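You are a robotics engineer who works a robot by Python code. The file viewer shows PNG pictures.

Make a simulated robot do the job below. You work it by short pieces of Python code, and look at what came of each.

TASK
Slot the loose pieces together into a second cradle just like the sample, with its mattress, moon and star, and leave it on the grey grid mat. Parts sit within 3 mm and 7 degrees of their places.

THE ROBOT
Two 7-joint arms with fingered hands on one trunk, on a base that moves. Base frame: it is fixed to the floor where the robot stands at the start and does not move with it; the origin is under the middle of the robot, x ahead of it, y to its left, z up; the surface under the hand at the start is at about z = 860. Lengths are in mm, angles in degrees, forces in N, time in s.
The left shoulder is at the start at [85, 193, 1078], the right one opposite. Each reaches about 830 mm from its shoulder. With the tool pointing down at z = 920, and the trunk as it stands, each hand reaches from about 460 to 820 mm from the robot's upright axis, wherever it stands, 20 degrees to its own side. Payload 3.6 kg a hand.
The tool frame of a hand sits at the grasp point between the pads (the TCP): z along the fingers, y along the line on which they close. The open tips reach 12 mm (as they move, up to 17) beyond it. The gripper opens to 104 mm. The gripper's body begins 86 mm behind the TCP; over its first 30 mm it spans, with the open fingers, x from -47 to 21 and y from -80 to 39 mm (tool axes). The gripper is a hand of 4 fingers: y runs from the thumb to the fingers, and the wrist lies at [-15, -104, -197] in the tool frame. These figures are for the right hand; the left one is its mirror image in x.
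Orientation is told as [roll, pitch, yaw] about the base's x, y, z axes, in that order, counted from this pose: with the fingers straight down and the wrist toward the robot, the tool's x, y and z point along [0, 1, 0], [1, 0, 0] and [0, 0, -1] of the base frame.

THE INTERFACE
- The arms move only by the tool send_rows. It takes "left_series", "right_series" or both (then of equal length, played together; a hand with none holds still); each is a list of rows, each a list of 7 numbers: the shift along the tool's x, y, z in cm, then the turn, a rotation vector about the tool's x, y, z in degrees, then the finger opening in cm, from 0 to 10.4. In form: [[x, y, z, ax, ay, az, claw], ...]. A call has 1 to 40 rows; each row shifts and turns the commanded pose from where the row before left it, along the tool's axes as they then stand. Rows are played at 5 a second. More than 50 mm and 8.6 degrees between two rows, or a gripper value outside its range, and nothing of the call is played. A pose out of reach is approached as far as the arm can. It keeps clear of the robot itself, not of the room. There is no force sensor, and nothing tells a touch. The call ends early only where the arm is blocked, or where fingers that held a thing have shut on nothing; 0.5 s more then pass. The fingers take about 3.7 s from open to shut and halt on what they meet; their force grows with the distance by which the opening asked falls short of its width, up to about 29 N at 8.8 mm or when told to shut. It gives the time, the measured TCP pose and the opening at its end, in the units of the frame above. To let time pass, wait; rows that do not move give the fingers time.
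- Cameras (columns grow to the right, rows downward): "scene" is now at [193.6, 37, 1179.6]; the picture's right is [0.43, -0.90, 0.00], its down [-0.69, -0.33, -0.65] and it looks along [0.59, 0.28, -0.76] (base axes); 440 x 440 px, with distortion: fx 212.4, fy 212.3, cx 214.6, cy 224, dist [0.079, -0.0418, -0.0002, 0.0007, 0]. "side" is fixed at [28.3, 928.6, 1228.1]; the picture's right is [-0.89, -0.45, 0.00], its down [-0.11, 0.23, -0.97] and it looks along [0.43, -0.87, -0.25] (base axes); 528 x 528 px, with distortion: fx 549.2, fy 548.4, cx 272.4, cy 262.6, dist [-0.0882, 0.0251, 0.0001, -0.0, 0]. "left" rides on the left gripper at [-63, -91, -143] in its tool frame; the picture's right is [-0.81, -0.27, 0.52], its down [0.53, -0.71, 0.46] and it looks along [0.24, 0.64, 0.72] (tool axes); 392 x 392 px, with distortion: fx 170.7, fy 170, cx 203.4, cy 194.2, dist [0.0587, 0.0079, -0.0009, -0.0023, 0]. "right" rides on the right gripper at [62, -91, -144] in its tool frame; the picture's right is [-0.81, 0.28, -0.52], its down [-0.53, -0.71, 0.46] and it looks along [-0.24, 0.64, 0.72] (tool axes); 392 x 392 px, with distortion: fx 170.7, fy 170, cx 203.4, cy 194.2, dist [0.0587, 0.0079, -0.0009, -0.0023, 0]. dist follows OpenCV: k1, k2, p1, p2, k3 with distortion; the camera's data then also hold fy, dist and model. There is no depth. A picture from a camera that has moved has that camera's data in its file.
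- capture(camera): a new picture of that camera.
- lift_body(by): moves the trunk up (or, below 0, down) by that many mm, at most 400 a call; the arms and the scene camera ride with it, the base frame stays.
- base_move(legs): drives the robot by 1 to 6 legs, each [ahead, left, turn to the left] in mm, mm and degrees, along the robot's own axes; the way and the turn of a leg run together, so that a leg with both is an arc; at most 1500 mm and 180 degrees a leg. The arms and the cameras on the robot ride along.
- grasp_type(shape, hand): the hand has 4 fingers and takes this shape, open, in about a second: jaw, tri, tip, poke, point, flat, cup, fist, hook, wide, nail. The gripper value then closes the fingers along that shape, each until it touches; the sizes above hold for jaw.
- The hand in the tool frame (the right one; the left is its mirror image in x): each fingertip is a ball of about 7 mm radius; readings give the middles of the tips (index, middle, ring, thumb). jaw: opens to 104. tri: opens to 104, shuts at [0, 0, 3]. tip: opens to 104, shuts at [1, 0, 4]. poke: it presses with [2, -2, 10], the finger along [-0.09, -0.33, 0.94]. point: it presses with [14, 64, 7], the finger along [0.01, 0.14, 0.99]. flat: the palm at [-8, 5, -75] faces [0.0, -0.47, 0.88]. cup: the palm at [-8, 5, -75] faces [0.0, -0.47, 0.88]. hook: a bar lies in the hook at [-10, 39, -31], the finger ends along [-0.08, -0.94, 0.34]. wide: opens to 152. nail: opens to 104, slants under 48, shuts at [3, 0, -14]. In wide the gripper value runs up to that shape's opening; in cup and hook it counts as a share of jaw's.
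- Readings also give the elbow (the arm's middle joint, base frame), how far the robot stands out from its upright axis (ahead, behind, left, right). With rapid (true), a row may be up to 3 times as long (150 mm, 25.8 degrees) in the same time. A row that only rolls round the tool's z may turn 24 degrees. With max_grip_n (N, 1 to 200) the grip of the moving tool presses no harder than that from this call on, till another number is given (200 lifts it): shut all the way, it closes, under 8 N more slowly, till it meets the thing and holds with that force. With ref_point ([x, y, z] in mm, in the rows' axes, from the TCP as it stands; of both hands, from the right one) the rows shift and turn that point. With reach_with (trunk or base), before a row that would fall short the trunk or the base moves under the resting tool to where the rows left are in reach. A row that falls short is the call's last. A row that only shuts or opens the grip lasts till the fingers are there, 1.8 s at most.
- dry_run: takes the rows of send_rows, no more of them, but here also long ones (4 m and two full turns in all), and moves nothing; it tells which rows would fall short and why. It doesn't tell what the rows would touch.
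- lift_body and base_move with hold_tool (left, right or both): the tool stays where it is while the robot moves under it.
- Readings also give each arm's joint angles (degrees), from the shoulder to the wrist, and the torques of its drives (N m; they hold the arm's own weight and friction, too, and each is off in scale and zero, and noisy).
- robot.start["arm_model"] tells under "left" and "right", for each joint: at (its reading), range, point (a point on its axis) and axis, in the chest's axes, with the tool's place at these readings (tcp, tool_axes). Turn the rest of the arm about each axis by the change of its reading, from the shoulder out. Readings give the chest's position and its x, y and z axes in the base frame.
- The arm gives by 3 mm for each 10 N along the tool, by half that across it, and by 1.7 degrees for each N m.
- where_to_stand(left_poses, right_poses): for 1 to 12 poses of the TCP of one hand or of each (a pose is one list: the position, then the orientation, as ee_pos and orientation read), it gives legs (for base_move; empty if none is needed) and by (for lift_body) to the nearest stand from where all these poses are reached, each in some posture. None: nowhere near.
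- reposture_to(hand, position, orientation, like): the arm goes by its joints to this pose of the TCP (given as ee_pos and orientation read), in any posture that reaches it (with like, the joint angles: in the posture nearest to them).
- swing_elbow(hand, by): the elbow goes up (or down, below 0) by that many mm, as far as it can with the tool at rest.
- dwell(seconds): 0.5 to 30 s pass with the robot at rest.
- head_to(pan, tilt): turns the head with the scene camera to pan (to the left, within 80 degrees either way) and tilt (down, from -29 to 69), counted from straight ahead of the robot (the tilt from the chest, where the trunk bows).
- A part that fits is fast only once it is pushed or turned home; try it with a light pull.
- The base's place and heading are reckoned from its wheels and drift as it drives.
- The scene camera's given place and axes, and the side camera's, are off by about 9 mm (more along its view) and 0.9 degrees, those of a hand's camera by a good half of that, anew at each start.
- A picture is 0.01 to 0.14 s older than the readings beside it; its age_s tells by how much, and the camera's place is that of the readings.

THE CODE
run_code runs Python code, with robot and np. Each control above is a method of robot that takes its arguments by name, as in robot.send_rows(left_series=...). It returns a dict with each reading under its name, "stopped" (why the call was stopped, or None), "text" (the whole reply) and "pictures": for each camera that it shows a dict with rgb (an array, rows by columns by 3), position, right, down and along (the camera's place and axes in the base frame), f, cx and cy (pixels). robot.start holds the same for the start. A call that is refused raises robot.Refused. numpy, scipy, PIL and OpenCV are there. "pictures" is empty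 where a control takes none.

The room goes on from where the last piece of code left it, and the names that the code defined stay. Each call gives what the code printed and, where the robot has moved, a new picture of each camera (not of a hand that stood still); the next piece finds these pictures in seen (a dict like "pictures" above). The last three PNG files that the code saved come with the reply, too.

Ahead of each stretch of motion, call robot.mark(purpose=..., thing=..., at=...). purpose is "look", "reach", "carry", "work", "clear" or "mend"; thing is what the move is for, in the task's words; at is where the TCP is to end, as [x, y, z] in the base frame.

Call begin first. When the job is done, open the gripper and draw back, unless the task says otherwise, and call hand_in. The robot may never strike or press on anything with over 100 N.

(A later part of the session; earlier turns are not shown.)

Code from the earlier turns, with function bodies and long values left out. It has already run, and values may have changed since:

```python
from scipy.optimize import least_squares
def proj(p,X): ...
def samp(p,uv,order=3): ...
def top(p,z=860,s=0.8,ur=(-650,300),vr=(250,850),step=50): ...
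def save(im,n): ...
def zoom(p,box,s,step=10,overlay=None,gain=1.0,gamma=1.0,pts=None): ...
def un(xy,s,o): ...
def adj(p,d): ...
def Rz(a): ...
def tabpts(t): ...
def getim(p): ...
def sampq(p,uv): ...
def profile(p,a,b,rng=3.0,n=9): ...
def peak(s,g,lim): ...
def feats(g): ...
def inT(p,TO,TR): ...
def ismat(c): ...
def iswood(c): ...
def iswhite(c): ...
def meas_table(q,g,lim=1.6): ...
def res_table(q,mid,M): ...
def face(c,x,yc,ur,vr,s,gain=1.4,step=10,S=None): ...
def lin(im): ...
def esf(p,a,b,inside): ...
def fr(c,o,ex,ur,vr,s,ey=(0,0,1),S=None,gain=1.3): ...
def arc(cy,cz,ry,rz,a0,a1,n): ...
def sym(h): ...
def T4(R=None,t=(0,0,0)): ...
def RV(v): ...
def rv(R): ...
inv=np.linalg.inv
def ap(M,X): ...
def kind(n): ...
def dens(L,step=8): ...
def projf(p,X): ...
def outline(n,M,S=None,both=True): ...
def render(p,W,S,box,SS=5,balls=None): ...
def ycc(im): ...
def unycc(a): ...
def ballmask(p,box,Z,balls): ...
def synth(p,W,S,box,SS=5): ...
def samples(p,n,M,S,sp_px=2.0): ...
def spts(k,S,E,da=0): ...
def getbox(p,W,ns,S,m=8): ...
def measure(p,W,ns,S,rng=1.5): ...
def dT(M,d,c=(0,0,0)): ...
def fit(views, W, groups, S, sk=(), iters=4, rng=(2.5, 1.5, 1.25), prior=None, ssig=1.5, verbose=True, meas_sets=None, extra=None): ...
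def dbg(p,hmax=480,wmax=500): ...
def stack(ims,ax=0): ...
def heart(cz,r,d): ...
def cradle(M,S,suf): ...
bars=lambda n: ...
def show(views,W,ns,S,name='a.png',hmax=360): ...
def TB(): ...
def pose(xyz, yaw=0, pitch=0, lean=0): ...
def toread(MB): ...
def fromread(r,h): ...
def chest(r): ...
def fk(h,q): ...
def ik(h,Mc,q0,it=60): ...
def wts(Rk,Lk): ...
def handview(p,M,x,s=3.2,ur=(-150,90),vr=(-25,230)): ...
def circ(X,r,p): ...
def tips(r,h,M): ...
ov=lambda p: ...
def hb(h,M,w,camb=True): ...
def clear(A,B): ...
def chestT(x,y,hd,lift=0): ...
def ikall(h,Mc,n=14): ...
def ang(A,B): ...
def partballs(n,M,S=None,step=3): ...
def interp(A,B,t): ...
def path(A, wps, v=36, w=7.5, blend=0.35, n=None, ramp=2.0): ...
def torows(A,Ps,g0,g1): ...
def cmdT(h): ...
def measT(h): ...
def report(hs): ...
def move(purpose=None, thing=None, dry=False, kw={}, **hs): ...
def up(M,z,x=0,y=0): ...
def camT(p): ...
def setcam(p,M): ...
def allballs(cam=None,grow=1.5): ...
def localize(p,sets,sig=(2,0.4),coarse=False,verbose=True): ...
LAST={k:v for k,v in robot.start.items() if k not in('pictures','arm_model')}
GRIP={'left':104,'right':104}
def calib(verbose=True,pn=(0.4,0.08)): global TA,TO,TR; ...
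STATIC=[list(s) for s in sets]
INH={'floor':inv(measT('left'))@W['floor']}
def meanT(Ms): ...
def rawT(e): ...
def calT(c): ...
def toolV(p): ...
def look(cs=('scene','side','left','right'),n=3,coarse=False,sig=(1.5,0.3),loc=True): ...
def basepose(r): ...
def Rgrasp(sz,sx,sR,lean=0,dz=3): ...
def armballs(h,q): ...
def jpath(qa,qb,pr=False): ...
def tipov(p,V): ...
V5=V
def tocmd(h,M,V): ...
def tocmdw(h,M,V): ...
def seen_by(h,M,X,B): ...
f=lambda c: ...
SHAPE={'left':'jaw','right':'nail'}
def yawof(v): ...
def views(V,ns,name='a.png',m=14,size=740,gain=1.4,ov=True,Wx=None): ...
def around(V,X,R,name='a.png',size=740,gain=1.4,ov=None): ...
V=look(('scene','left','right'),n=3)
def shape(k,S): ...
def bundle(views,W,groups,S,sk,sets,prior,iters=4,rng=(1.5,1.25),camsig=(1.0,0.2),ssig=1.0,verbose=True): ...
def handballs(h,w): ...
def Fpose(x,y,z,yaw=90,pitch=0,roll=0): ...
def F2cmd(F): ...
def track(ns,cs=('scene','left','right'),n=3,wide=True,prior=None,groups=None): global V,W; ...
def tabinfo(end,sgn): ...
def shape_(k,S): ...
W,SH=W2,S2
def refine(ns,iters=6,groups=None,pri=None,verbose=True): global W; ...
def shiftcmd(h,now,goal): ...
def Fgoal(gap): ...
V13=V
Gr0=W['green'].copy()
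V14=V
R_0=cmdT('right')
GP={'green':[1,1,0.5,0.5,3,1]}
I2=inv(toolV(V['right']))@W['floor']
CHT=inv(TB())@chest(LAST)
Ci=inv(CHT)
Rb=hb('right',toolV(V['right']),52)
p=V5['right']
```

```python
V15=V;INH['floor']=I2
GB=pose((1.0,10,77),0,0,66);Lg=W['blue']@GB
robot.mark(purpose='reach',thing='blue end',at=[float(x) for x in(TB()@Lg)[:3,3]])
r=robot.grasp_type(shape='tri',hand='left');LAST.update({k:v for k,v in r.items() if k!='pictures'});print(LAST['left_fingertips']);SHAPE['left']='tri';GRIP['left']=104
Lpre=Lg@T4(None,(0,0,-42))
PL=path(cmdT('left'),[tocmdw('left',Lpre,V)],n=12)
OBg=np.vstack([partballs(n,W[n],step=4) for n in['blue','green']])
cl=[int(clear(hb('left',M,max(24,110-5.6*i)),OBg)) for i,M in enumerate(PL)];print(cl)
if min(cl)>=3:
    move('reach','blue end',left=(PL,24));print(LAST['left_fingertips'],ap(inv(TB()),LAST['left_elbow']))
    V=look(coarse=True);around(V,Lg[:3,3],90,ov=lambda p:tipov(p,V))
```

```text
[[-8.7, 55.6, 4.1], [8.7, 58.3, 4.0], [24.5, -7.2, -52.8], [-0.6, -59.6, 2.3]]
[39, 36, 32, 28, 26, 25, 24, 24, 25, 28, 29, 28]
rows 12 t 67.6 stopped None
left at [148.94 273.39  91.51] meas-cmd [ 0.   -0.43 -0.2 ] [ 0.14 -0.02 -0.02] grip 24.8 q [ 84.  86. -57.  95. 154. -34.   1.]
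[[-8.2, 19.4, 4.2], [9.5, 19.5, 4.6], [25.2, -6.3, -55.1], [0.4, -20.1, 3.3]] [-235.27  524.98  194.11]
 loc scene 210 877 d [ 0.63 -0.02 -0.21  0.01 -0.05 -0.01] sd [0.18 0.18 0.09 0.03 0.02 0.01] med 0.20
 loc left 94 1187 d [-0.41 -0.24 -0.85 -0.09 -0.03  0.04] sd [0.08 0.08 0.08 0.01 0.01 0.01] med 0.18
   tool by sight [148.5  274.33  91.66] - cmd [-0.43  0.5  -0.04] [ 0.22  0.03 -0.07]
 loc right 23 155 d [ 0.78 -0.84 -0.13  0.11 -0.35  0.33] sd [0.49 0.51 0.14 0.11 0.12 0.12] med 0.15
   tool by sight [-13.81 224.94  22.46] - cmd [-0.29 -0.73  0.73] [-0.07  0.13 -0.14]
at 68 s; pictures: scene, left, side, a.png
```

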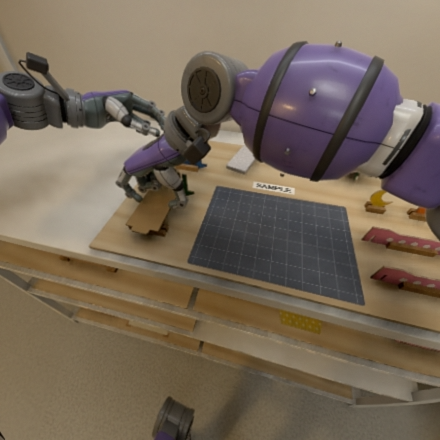

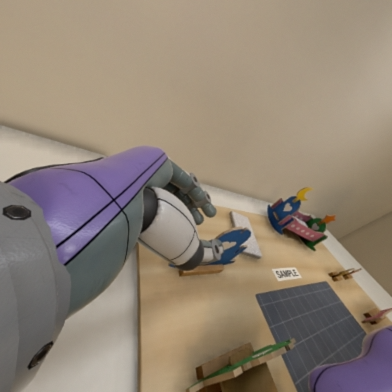

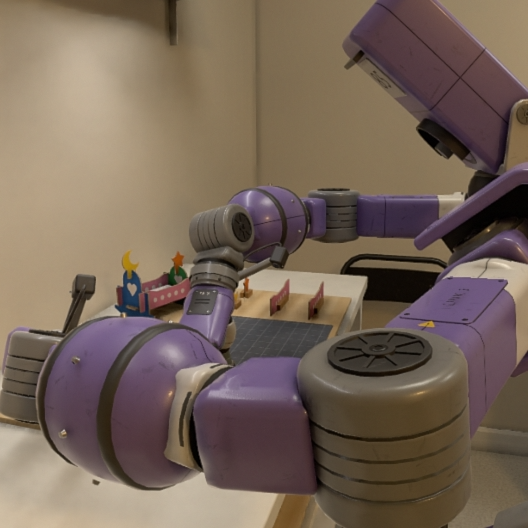

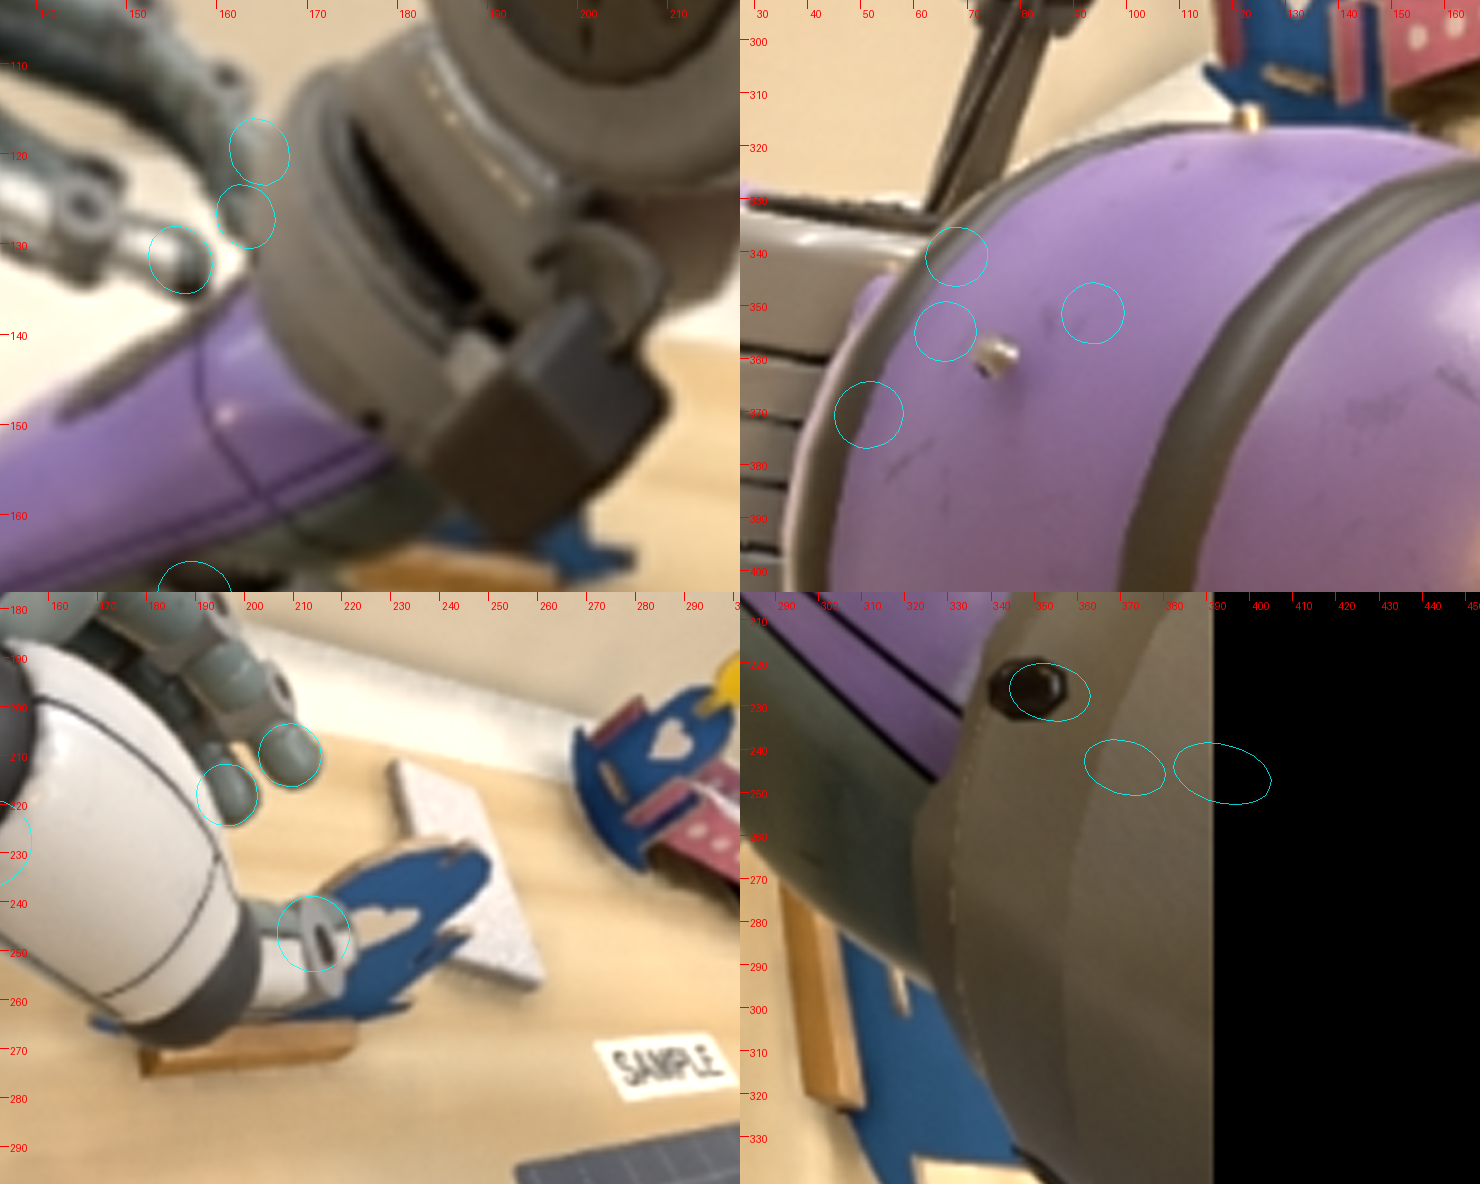

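```python
_hb1=handballs
def handballs(h,w):
    if SHAPE[h]!='tri': return _hb1(h,w)
    f=w/104;B=[]
    def seg(a,b,r0,r1,n):
        for t in np.linspace(0,1,n): B.append([*(np.array(a)*(1-t)+np.array(b)*t),r0+(r1-r0)*t])
    ty=w/2+7
    for mcp,xp,xd,xt,zt,py in[((12,15,-72),14+6*f,11+3*f,8.5,4,24),((-10,24,-78),-8,-8.5,-9,4,32)]:
        pip=(xp,py+23*f,-32-6*f);dip=(xd,ty+8*(1-f),-12-2*f);tip=(xt,ty,zt)
        seg(mcp,pip,10,9.5,6);seg(pip,dip,9,8.5,4);seg(dip,tip,8.5,7.3,4)
    seg((-34,23,-78),(-32,22,-39),10,9.5,5);seg((-32,22,-39),(-29,-2,-44+6*f),9,9,4);seg((-29,-2,-44+6*f),(-25,-6,-62+8*f),9,7.5,3)
    mid=(2,-42-4*f,-48+4*(1-f));dip=(0,-ty-11+15*f,-13-4*f)
    seg((4,-33,-86),mid,16,12.5,5);seg(mid,dip,11,9,5);seg(dip,(0,-ty-.5,2.5),11,7.8,4)
    for x in(-28,-12,3): seg((x,12,-87),(x*0.6-5,-45,-119),19,28,7)
    seg((-15,-62,-142),(-15,-104,-197),43,52,4)
    B=np.array(B)
    if h=='left': B[:,0]*=-1
    return B
GB=pose((0.6,14,78),0,0,66);Lg=W['blue']@GB
PL=path(cmdT('left'),[tocmdw('left',Lg,V)],v=14)
move('reach','blue end',kw=dict(max_grip_n=6),left=(PL+[PL[-1]]*2,[24]*(len(PL)-2)+[19,14,0,0]));print(LAST['left_fingertips'])
Bl0=W['blue'].copy();STATIC[0]=[n for n in STATIC[0] if n!='blue']
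track(['blue'],wide=False,prior={'blue':[1,1,.5,1,2,1]});INH['blue']=inv(toolV(V['left']))@W['blue'];print(INH['blue'])
views({'left':V['left']},['blue'],size=1000,m=30)
```

```text
rows 7 t 70.5 stopped None
left at [148.63 238.54  76.41] meas-cmd [-0.12  0.08 -1.37] [0.05 0.1  0.13] grip 1.0 q [ 83.  84. -58. 100. 148. -27.   6.]
[[-8.6, 6.0, 2.7], [8.7, 5.9, 3.8], [25.2, -7.4, -60.7], [0.3, -7.7, 3.6]]
 loc scene 210 878 d [ 0.64  0.08 -0.24  0.02 -0.06 -0.  ] sd [0.18 0.18 0.09 0.03 0.02 0.01] med 0.20
 loc left 97 1133 d [ 1.11 -1.23 -0.87 -0.14 -0.07 -0.07] sd [0.09 0.12 0.09 0.02 0.01 0.01] med 0.20
   tool by sight [148.33 238.49  77.94] - cmd [-0.42  0.03  0.16] [0.09 0.27 0.13]
 loc right 19 157 d [-0.37  0.72  0.07  0.31  0.09  0.29] sd [0.44 0.53 0.15 0.12 0.12 0.12] med 0.12
   tool by sight [-13.13 224.72  21.86] - cmd [ 0.38 -0.95  0.14] [ 0.32 -0.15 -0.24]
  views [('left', 84, 0.07)] last step 0.03
   blue t [147.52 224.69  -0.32] rv [-0.21 -0.25  0.24] d [-0.31 -0.24 -0.06 -0.18 -0.18  0.19] sd [0.41 0.53 0.4  0.28 0.23 0.25]
[[-0.01  0.41 -0.91 66.  ]
 [ 1.    0.   -0.01 -0.64]
 [-0.   -0.91 -0.41 44.25]
 [ 0.    0.    0.    1.  ]]
at 70 s; pictures: scene, left, side, a.png
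```

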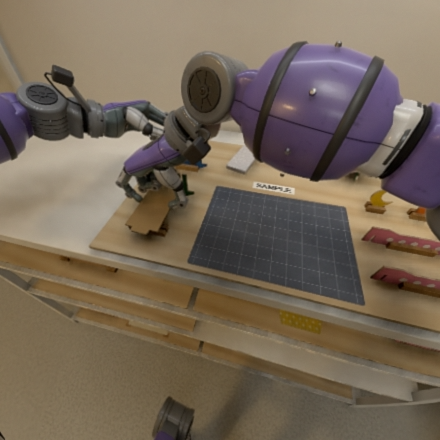

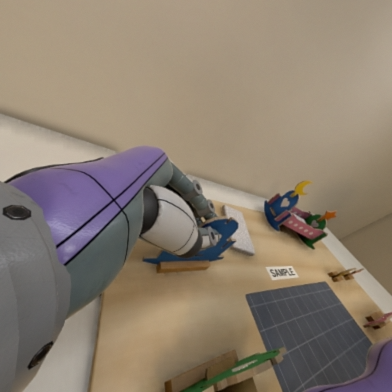

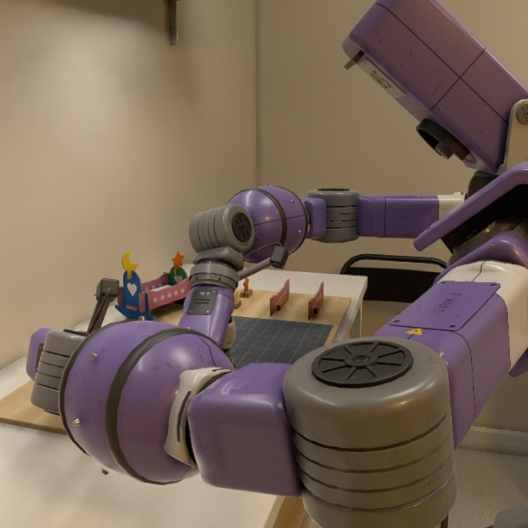

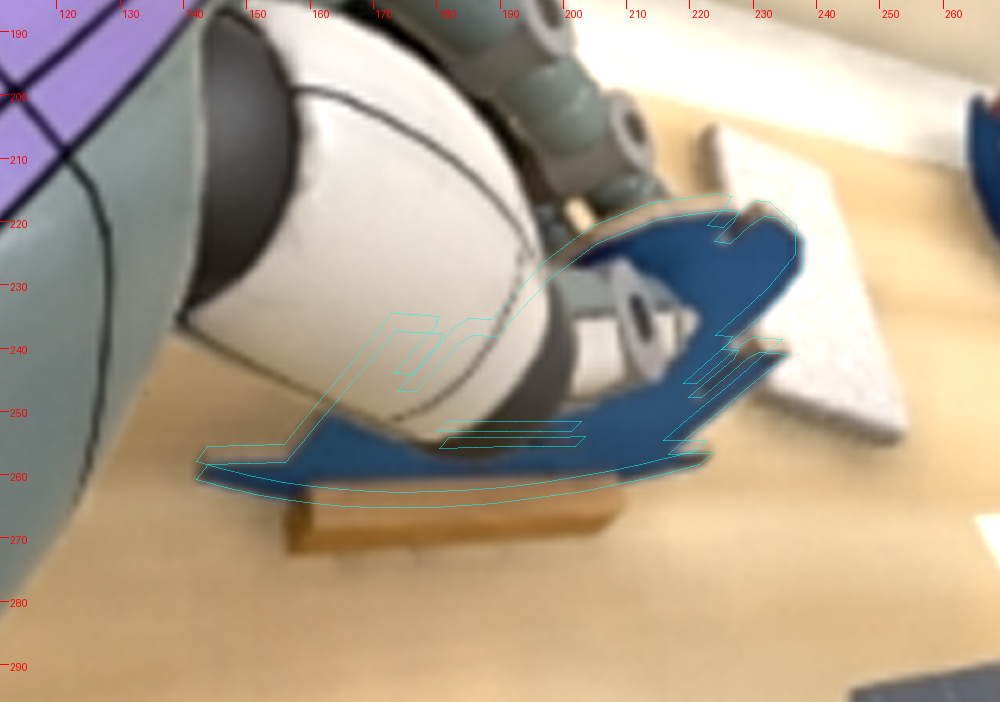

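```python
V16=V
def Bcmd(p): return T4(None,np.array(p)-W['blue'][:3,3])@cmdT('left')
PL=path(cmdT('left'),[Bcmd(p) for p in[(147.6,228,22),(135,375,22),(-104,375,16),(-96,225,4)]],v=[8,28,34,22],blend=0.45)
OBs=np.vstack([partballs(n,W[n],step=4) for n in['green','floor']+bars('floor')]+[hb('right',toolV(V['right']),52)])
cl=[(int(clear(hb('left',M,0),OBs)),int(clear(partballs('blue',M@INH['blue'],step=5),OBs))) for M in PL];print(cl)
r=move(dry=True,left=(PL,0))
if np.min(cl)>=8 and 'every row is in reach' in r['text']:
    move('carry','blue end',left=(PL,0));print(LAST['left_fingertips'],ap(inv(TB()),LAST['left_elbow']),LAST['chest position'])
    W['blue']=measT('left')@INH['blue']
    track(['blue','floor','green'],cs=('scene','side','left','right'),prior={'floor':[1]*6,'green':[.5,.5,.1,.1,1,.5]})
    I2=inv(toolV(V['left']))@W['blue'];print(I2[:3,3]-INH['blue'][:3,3],rv(I2@inv(INH['blue'])));INH['blue']=I2
    tabinfo('blue',1);views(V,['blue','floor'])
```

```text
[(57, 91), (60, 91), (65, 91), (71, 90), (79, 88), (89, 86), (102, 87), (111, 84), (116, 73), (117, 59), (115, 44), (108, 39), (98, 42), (94, 38), (92, 46), (90, 46), (87, 37), (82, 30), (72, 22), (60, 14), (46, 12), (34, 11), (27, 11), (25, 10)]
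DRY 24 rows: every row is in reach
left fingertips at the last pose, as now bent (base frame): [[293.0, 389.0, 958.0], [292.0, 395.0, 942.0], [267.0, 458.0, 954.0], [279.0, 390.0, 950.0]]
rows 24 t 75.9 stopped None
left at [-96.38 239.56  83.31] meas-cmd [-1.61  0.79  1.21] [0.05 0.1  0.13] grip 1.1 q [ 129.  133. -108.  143.  139.  -31.    7.]
[[-9.7, 6.5, 4.2], [9.2, 4.9, 4.6], [25.2, -3.2, -66.7], [0.2, -8.1, 1.9]] [-477.2   503.13  182.71] [36.2, 144.7, 1089.6]
 loc scene 207 851 d [ 0.28 -0.16 -0.01 -0.01 -0.   -0.  ] sd [0.21 0.19 0.12 0.03 0.03 0.01] med 0.19
 loc left 99 845 d [ 0.48 -1.76 -0.79 -0.14 -0.05  0.03] sd [0.18 0.17 0.11 0.02 0.02 0.02] med 0.15
   tool by sight [-96.06 240.08  84.81] - cmd [-1.29  1.31  2.72] [0.14 0.21 0.08]
 loc right 18 99 d [ 0.34 -0.   -0.    0.21 -0.1   0.24] sd [0.44 0.54 0.14 0.12 0.12 0.12] med 0.19
   tool by sight [-13.13 225.01  22.22] - cmd [ 0.38 -0.66  0.49] [ 0.12 -0.08 -0.15]
  views [('scene', 197, 0.13), ('side', 174, 0.11), ('left', 31, 0.1), ('right', 361, 0.12)] last step 0.27
   blue t [-101.9   232.64    4.94] rv [4.99 2.85 0.19] d [-4.94  6.93 -0.12  5.24  3.28 -0.03] sd [0.1  0.31 0.12 0.26 0.08 0.11]
   floor t [-13.56 224.46  26.21] rv [ 69.76 -69.65  68.41] d [ 0.46 -0.04 -0.11  0.01 -0.32  0.14] sd [0.07 0.1  0.11 0.21 0.14 0.11]
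   green t [ 47.4  224.91  -0.48] rv [0.53 0.36 0.01] d [ 0.03  0.04  0.01 -0.02  0.56 -0.06] sd [0.1  0.09 0.08 0.08 0.11 0.09]
[ 4.03 -5.08 -5.11] [ 1.25  5.16 -2.9 ]
tab tip corners in blue [[ 19.56   7.06  -4.01]
 [ 19.29 -18.86  -2.08]] shoulders [29.54 28.93] axis [ 0.42 -2.48]
at 76 s; pictures: scene, left, side, a.png
```

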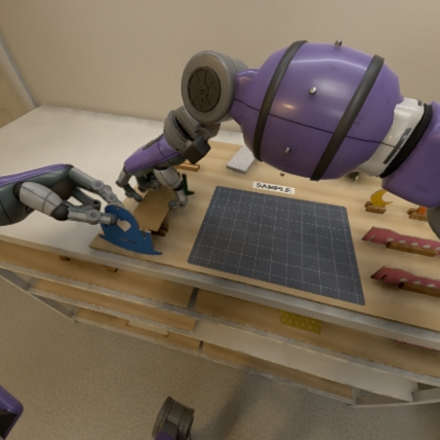

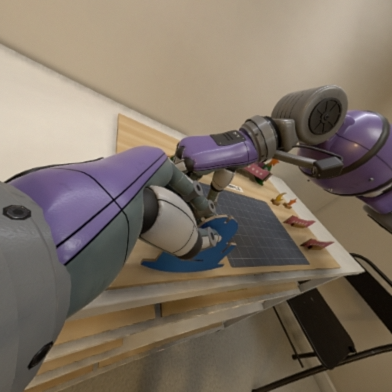

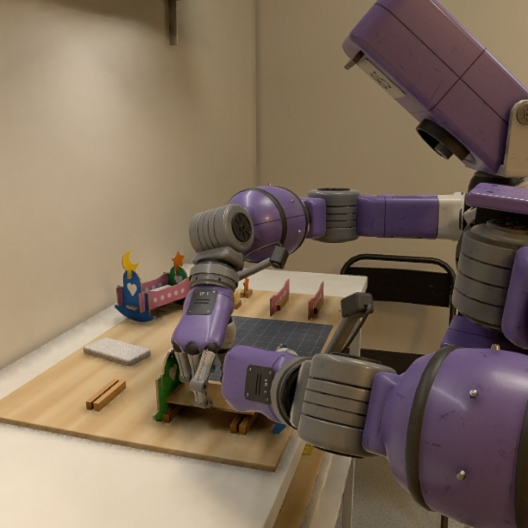

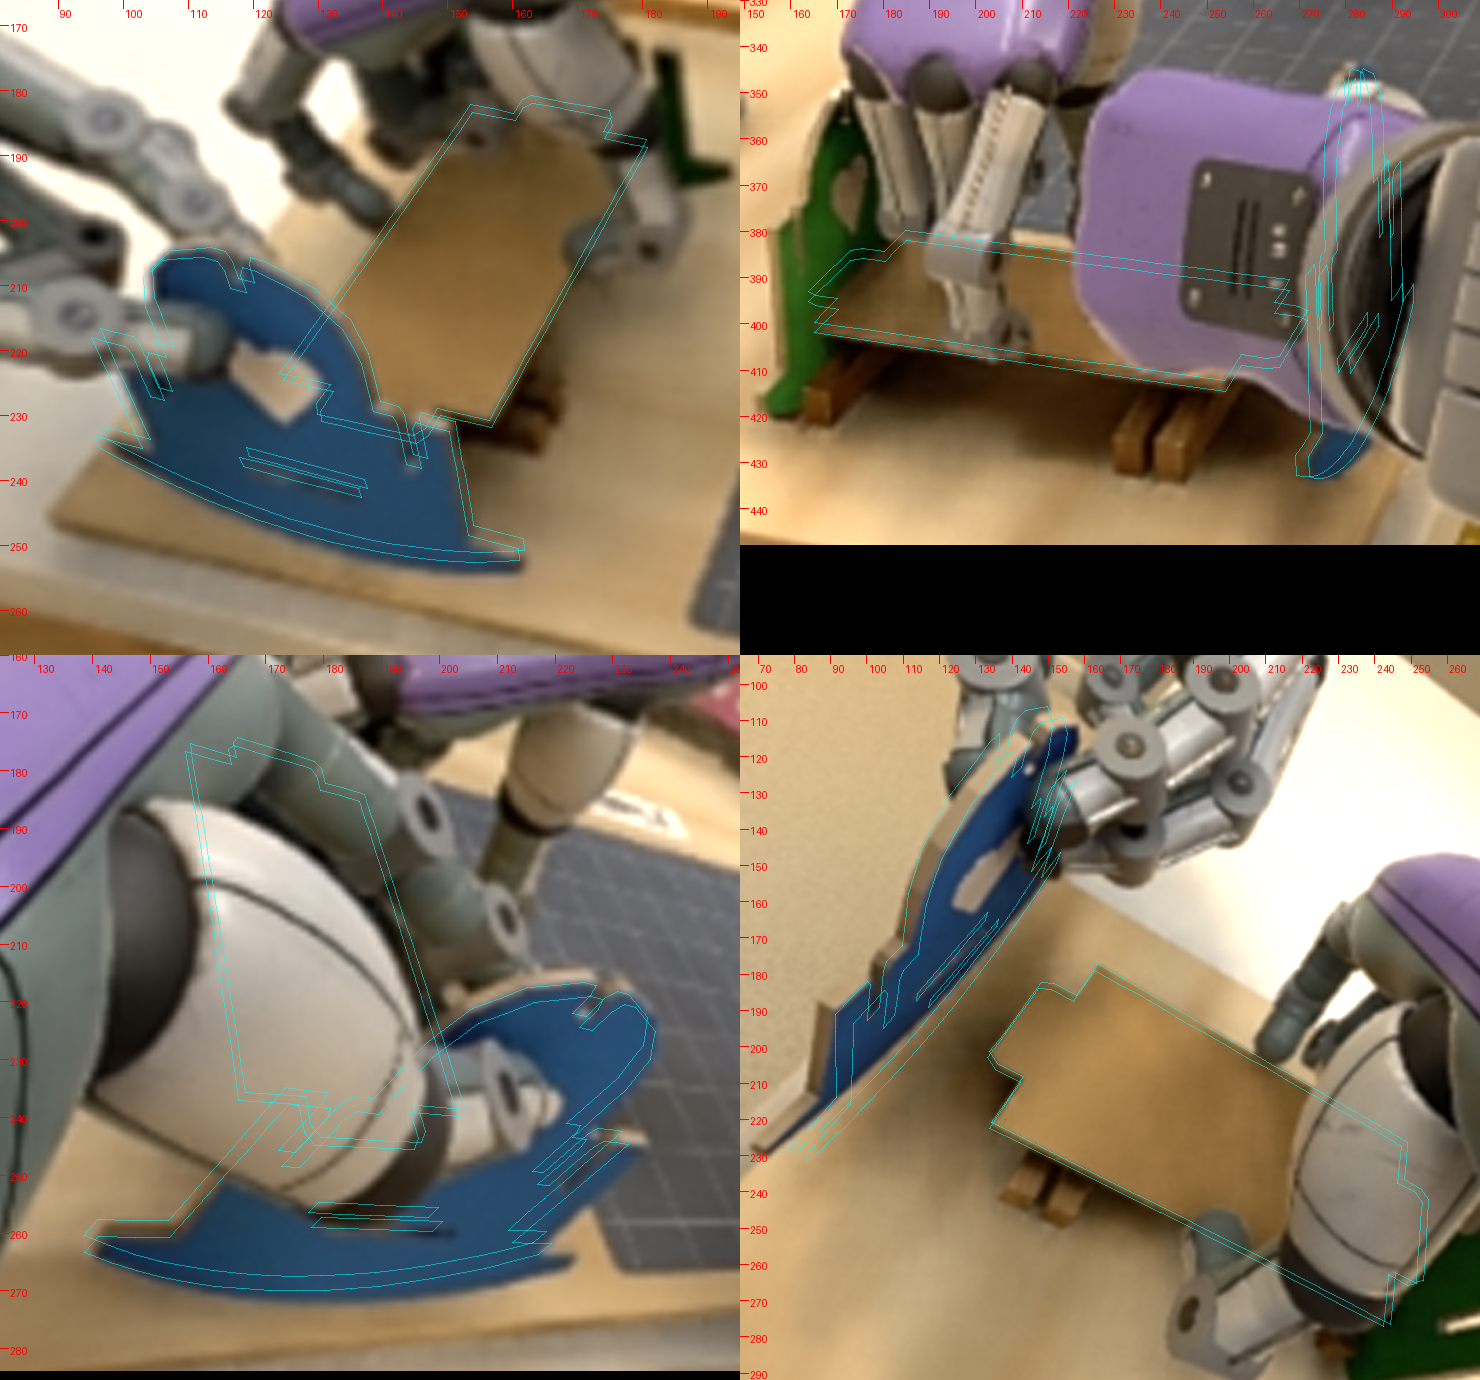

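```python
import inspect
V=look(('scene','side','left','right'),n=4)
views(V,['blue'],'a.png',m=30)
views(V,['blue'],'b.png',m=30,ov=False)
```

```text
loc scene 207 849 d [ 0.45 -0.06 -0.12  0.01 -0.03  0.  ] sd [0.21 0.19 0.12 0.03 0.03 0.01] med 0.20
 loc left 103 847 d [ 0.64 -1.45 -0.74 -0.11 -0.07  0.03] sd [0.18 0.17 0.11 0.02 0.02 0.02] med 0.15
   tool by sight [-96.22 239.91  84.69] - cmd [-1.45  1.14  2.59] [0.14 0.19 0.1 ]
 loc right 19 96 d [-0.27  0.48  0.09  0.25  0.08  0.28] sd [0.45 0.55 0.15 0.13 0.12 0.12] med 0.17
   tool by sight [-12.97 224.84  21.93] - cmd [ 0.54 -0.82  0.2 ] [ 0.26 -0.17 -0.26]
at 76 s; pictures: a.png, b.png
```

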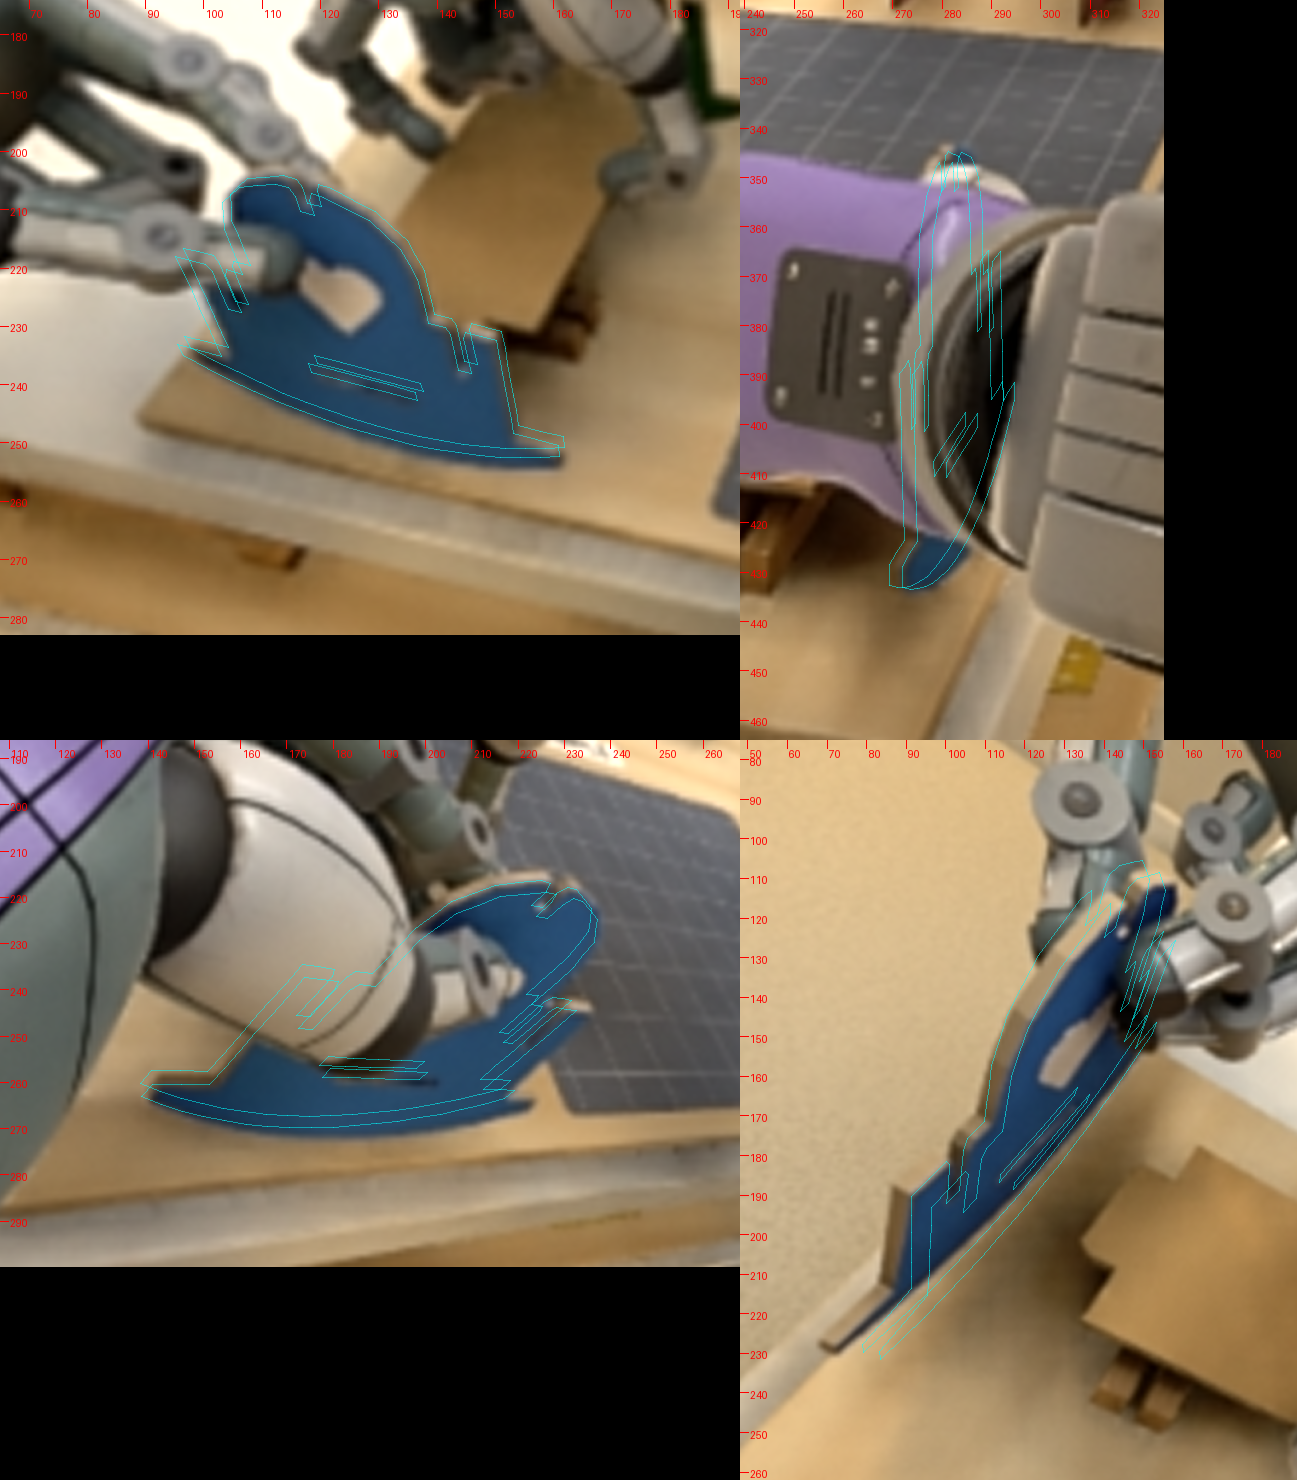

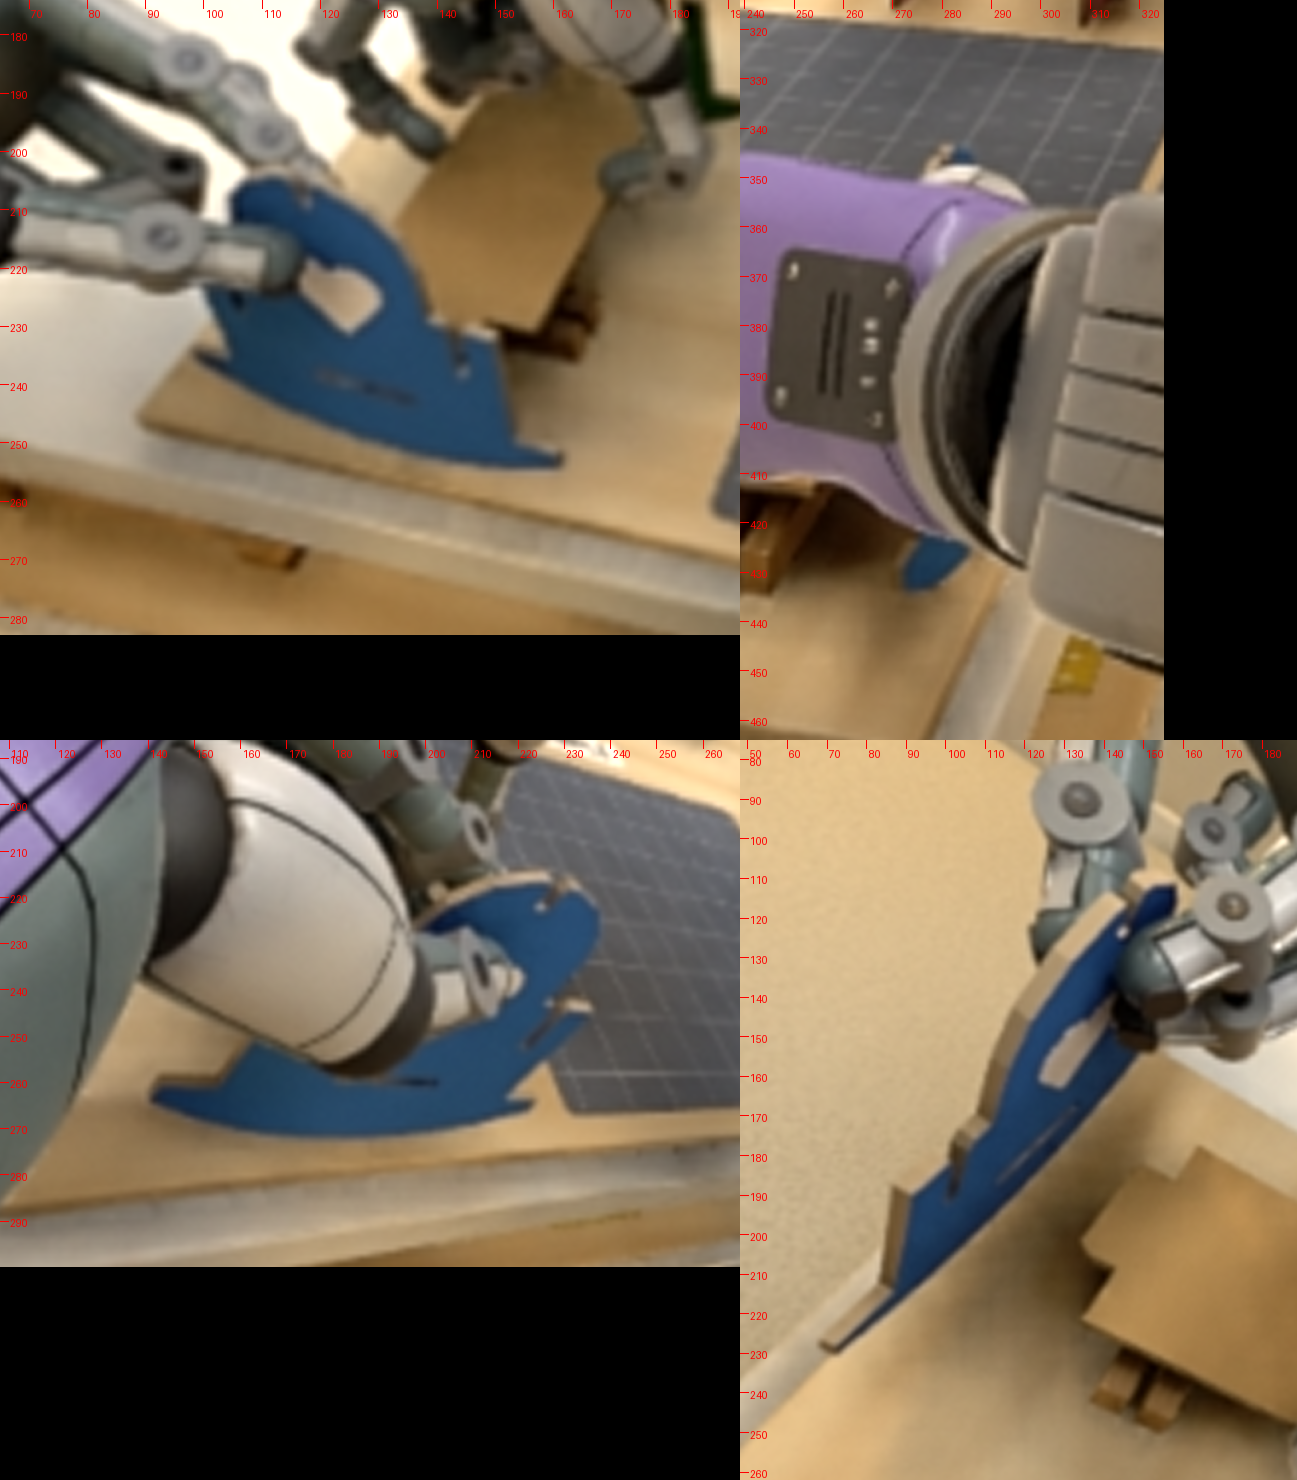

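```python
t_,Ls_,Ds_=shape('blue',SH)
L_=Ls_[0]; print(L_[np.abs(L_[:,0])>54])
zt=L_[np.abs(L_[:,0])>55.4][:,1].min()
obs=[('scene',(-1.5,-55.6,zt),(161.5,253.5)),('left',(-1.5,-55.6,zt),(223.5,265.7)),('right',(1.5,-55.6,zt),(72,229.7)),
('scene',(0,0,91.8),(117.5,209)),('left',(0,0,91.8),(226,222.3)),('right',(1,0,91.8),(145,123.5)),
('scene',(-1.5,-42.7,61.3),(150.5,232)),('left',(-1.5,-42.7,61.3),(236,245)),('right',(1.5,-42.7,61.3),(90.5,189)),
('scene',(-1.5,55.6,zt),(98,235.5)),('left',(-1.5,55.6,zt),(141,264.5))]
def pnp(M0,obs):
    f=lambda v:np.concatenate([proj(V[c],ap(M0@T4(RV(v[3:]),v[:3]),[X]))[0]-uv for c,X,uv in obs])
    r=least_squares(f,np.zeros(6));print('res',r.fun)
    return M0@T4(RV(r.x[3:]),r.x[:3])
W['blue']=pnp(W['blue'],obs)
print(W['blue'][:3,3],rv(W['blue']))
W,_=fit(list(V.values()),W,[['blue']],SH,iters=8,rng=(2,1.5,1.25))
refine(['blue','floor','green'])
views(V,['blue','floor'],'a.png',m=10)
tabinfo('blue',1);tabinfo('green',-1)
```

```text
[[ 55.64  15.44]
 [ 55.64  20.55]
 [-55.64  20.55]
 [-55.64  15.44]]
res [-0.35  0.59 -1.29  0.28 -0.59  0.31  0.9  -0.68 -1.23 -1.26 -1.29 -1.04 -0.8   0.2   0.02 -0.51  0.65  0.42  0.49  0.68  0.43 -0.36]
[-105.95  228.43    6.53] [ 1.99  6.43 -2.47]
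  views [('scene', 165, 0.08), ('side', 1, 0.05), ('left', 85, 0.09), ('right', 246, 0.05)] last step 0.00
   blue t [-105.35  228.91    5.74] rv [ 2.18  6.18 -2.83] d [ 0.6   0.48 -0.79  0.16 -0.25 -0.37] sd [0.04 0.13 0.06 0.11 0.03 0.05]
   [('scene', 207, 224, 0.07), ('side', 56, 167, 0.1), ('left', 103, 86, 0.07), ('right', 19, 453, 0.06)] last 0.03
   blue t [-105.31  228.86    6.03] rv [ 2.04  6.09 -2.86] d [ 0.03 -0.05  0.29 -0.14 -0.09 -0.03] sd [0.06 0.13 0.1  0.11 0.05 0.05]
   floor t [-13.41 224.33  26.46] rv [ 69.66 -69.34  68.53] d [ 0.15 -0.13  0.25 -0.28  0.1   0.08] sd [0.09 0.11 0.12 0.23 0.14 0.12]
   green t [ 47.47 224.62  -0.31] rv [ 0.45  0.39 -0.02] d [ 0.06 -0.29  0.17 -0.08  0.03 -0.03] sd [0.11 0.16 0.14 0.15 0.12 0.14]
tab tip corners in blue [[ 21.35  10.68  -3.19]
 [ 22.5  -15.28  -2.41]] shoulders [30.39 32.98] axis [-2.71 -5.52]
tab tip corners in green [[  6.76  12.64  -0.19]
 [  6.66 -13.36  -0.18]] shoulders [-3.   -3.22] axis [-0.22 -0.12]
at 76 s; pictures: a.png
```

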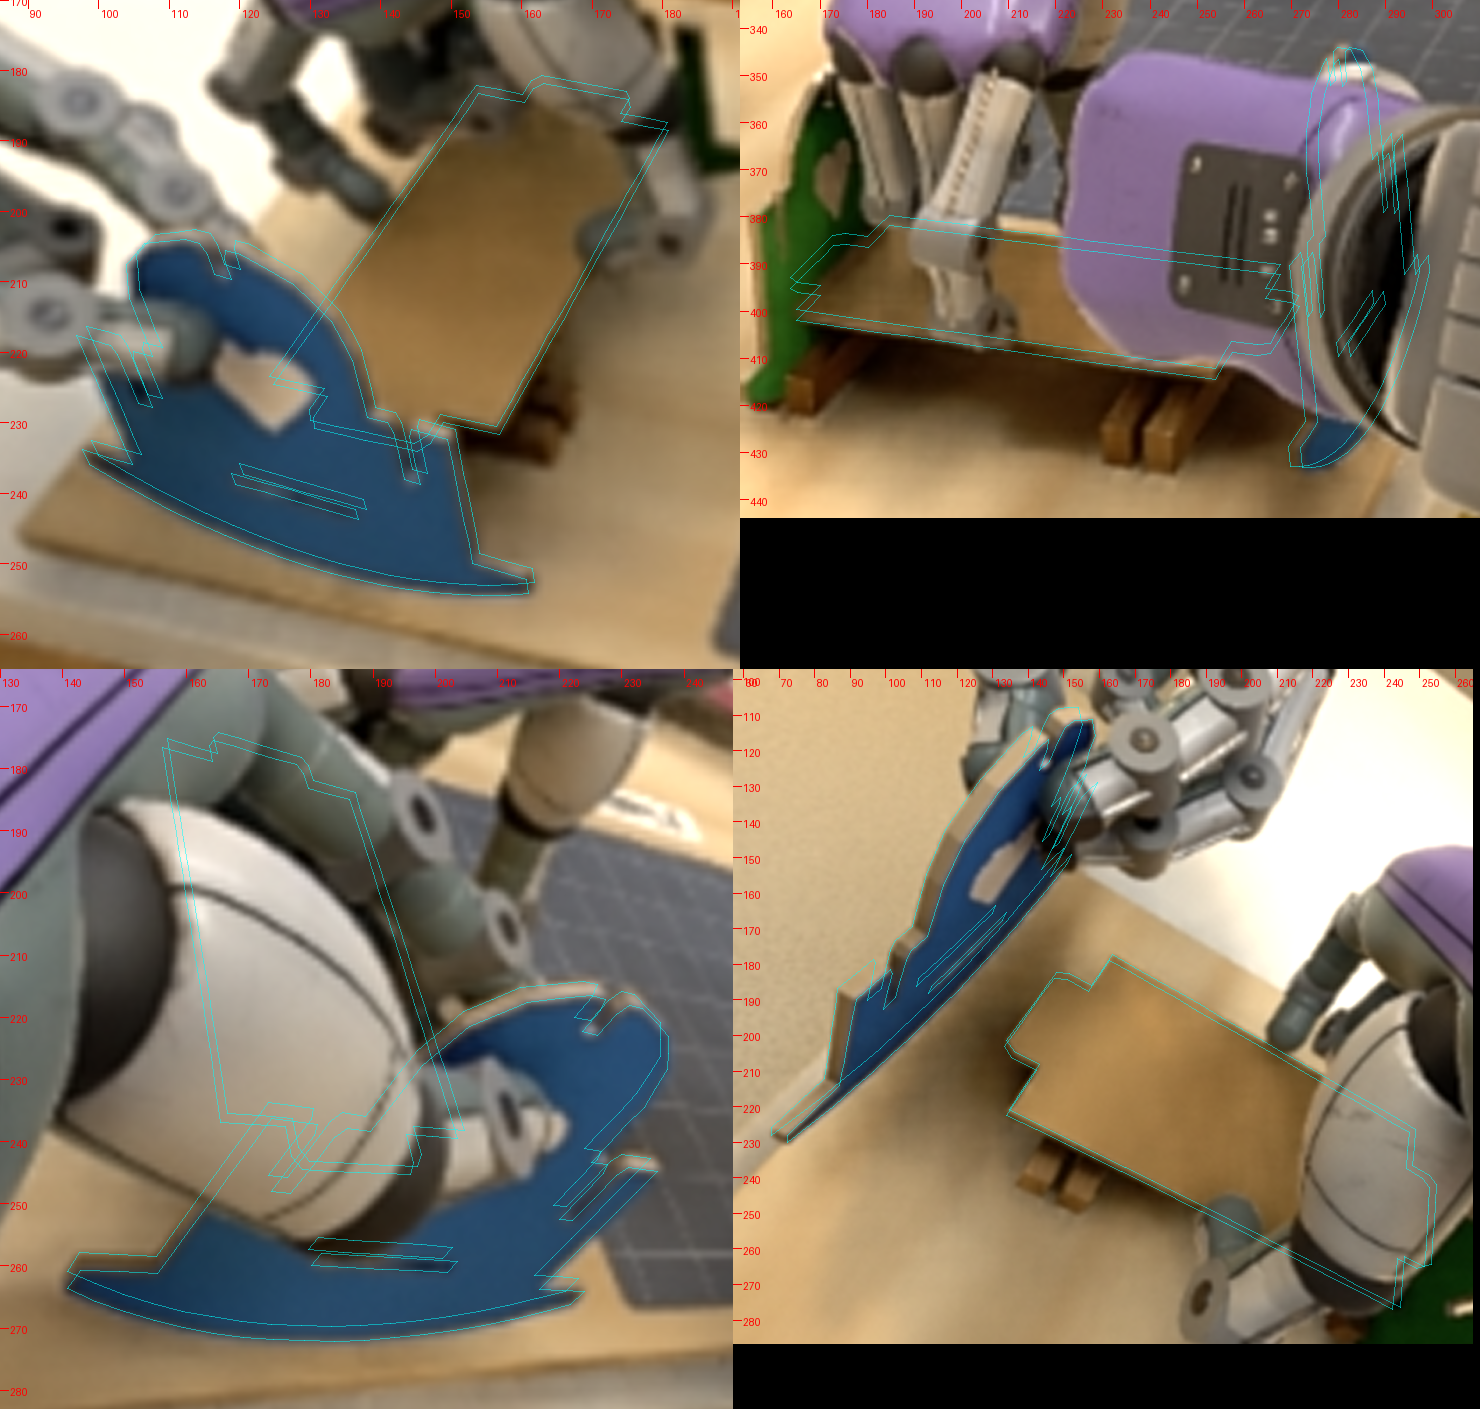

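```python
INH['blue']=inv(toolV(V['left']))@W['blue']
Lt=SH['fl']/2+SH['tl']
print('floor axes',W['floor'][:3,:3].T, 'tab tip',ap(W['floor'],[[0,Lt,0],[0,Lt,13],[0,Lt,-13]]),'hz',SH['hz'])
def bluegoal(d):
    # blue upright, slot centre on the floor's axis, d mm from the floor's centre
    c=ap(W['floor'],[[0,d,0]])[0]
    e=W['floor'][:3,2]*np.sign(W['floor'][1,2])
    R=Rz(np.degrees(np.arctan2(-e[0],e[1])))@RV([np.degrees(np.arcsin(e[2])),0,0])
    return T4(R,c-R@np.array([0,0,SH['hz']]))
print([k for k in LAST if 'joint' in k])
for d in(Lt+4.5,Lt,Lt-4,60):
    G=bluegoal(d);M=shiftcmd('left',W['blue'],G)
    q,err,mg=ik('left',Ci@M,np.array(LAST['left_joint_angles'] if 'left_joint_angles' in LAST else [129,133,-108,143,139,-31,7],float))
    print(d,G[:3,3],rv(G),M[:3,3],q,err,mg,'clear',clear(hb('left',G@inv(INH['blue']),3),hb('right',toolV(V['right']),52)))
```

```text
floor axes [[ 0.01 -0.01  1.  ]
 [-1.    0.    0.01]
 [-0.   -1.   -0.01]] tab tip [[-81.18 224.61  27.06]
 [-81.23 211.62  26.96]
 [-81.12 237.61  27.16]] hz 26.399847849021683
['left_joint angles', 'left_joint torques', 'right_joint angles', 'right_joint torques', "left joints allow a turn about the tool's z of", "right joints allow a turn about the tool's z of"]
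72.26805482136274 [-85.68 224.83   0.7 ] [ 0.43 -0.   -0.24] [-83.76 237.19  77.12] [ 138.36  135.26 -117.61  142.46  134.95  -28.23    3.01] 1.9522956399562587e-13 1.536539615356844 clear 19.023051332275426
67.76805482136274 [-81.18 224.81   0.66] [ 0.43 -0.   -0.24] [-79.26 237.17  77.08] [ 138.7   134.2  -117.82  141.96  134.69  -27.71    3.53] 1.8868311590535293e-13 2.043483396542541 clear 14.951617916435712
63.76805482136274 [-77.18 224.8    0.62] [ 0.43 -0.   -0.24] [-75.26 237.15  77.04] [ 138.99  133.26 -118.    141.5   134.5   -27.24    3.95] 3.568101989092221e-13 2.504963523838086 clear 11.433402034880363
60 [-73.41 224.78   0.59] [ 0.43 -0.   -0.24] [-71.49 237.14  77.01] [ 139.25  132.37 -118.17  141.05  134.35  -26.81    4.32] 2.38826343437619e-13 2.9488682627920184 clear 8.240203580500008
at 76 s; pictures: none, as the robot has not moved
```

```python
G=bluegoal(Lt+4.5);M=shiftcmd('left',W['blue'],up(G,0.3))
P=path(cmdT('left'),[M],n=5)
r=move('carry','blue end board',left=(P,0),kw=dict(max_grip_n=6))
W['blue']=G
track(['blue','floor'],wide=True)
refine(['blue','floor'])
tabinfo('blue',1);print(LAST['left_joint angles'])
views(V,['blue','floor'],'a.png',m=10)
```

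```text
rows 5 t 77.4 stopped None
left at [-83.89 238.31  78.11] meas-cmd [-0.14  1.12  0.69] [ 0.24 -0.13 -0.05] grip 0.5 q [ 135.  134. -116.  143.  138.  -26.   -0.]
Traceback (most recent call last):
  File "code74", line 5, in <module>
    track(['blue','floor'],wide=True)
    ~~~~~^^^^^^^^^^^^^^^^^^^^^^^^^^^^
  File "code57", line 7, in track
    V=look(cs,n=n,coarse=wide)
  File "code24", line 19, in look
    localize(p,STATIC,sig,coarse);HIST.append({k:p[k] for k in('cam','position','right','down','along','R','C','H','stand','read','cmd')})
    ~~~~~~~~^^^^^^^^^^^^^^^^^^^^^
  File "code5", line 29, in feats
    mw,ml,bx0,bx1,by0,by1,lx0,lx1,ly0,ly1,zb=g; F=[]
    ^^^^^^^^^^^^^^^^^^^^^^^^^^^^^^^^^^^^^^^^
ValueError: not enough values to unpack (expected 11, got 4)
at 77 s; pictures: scene, left, side
```

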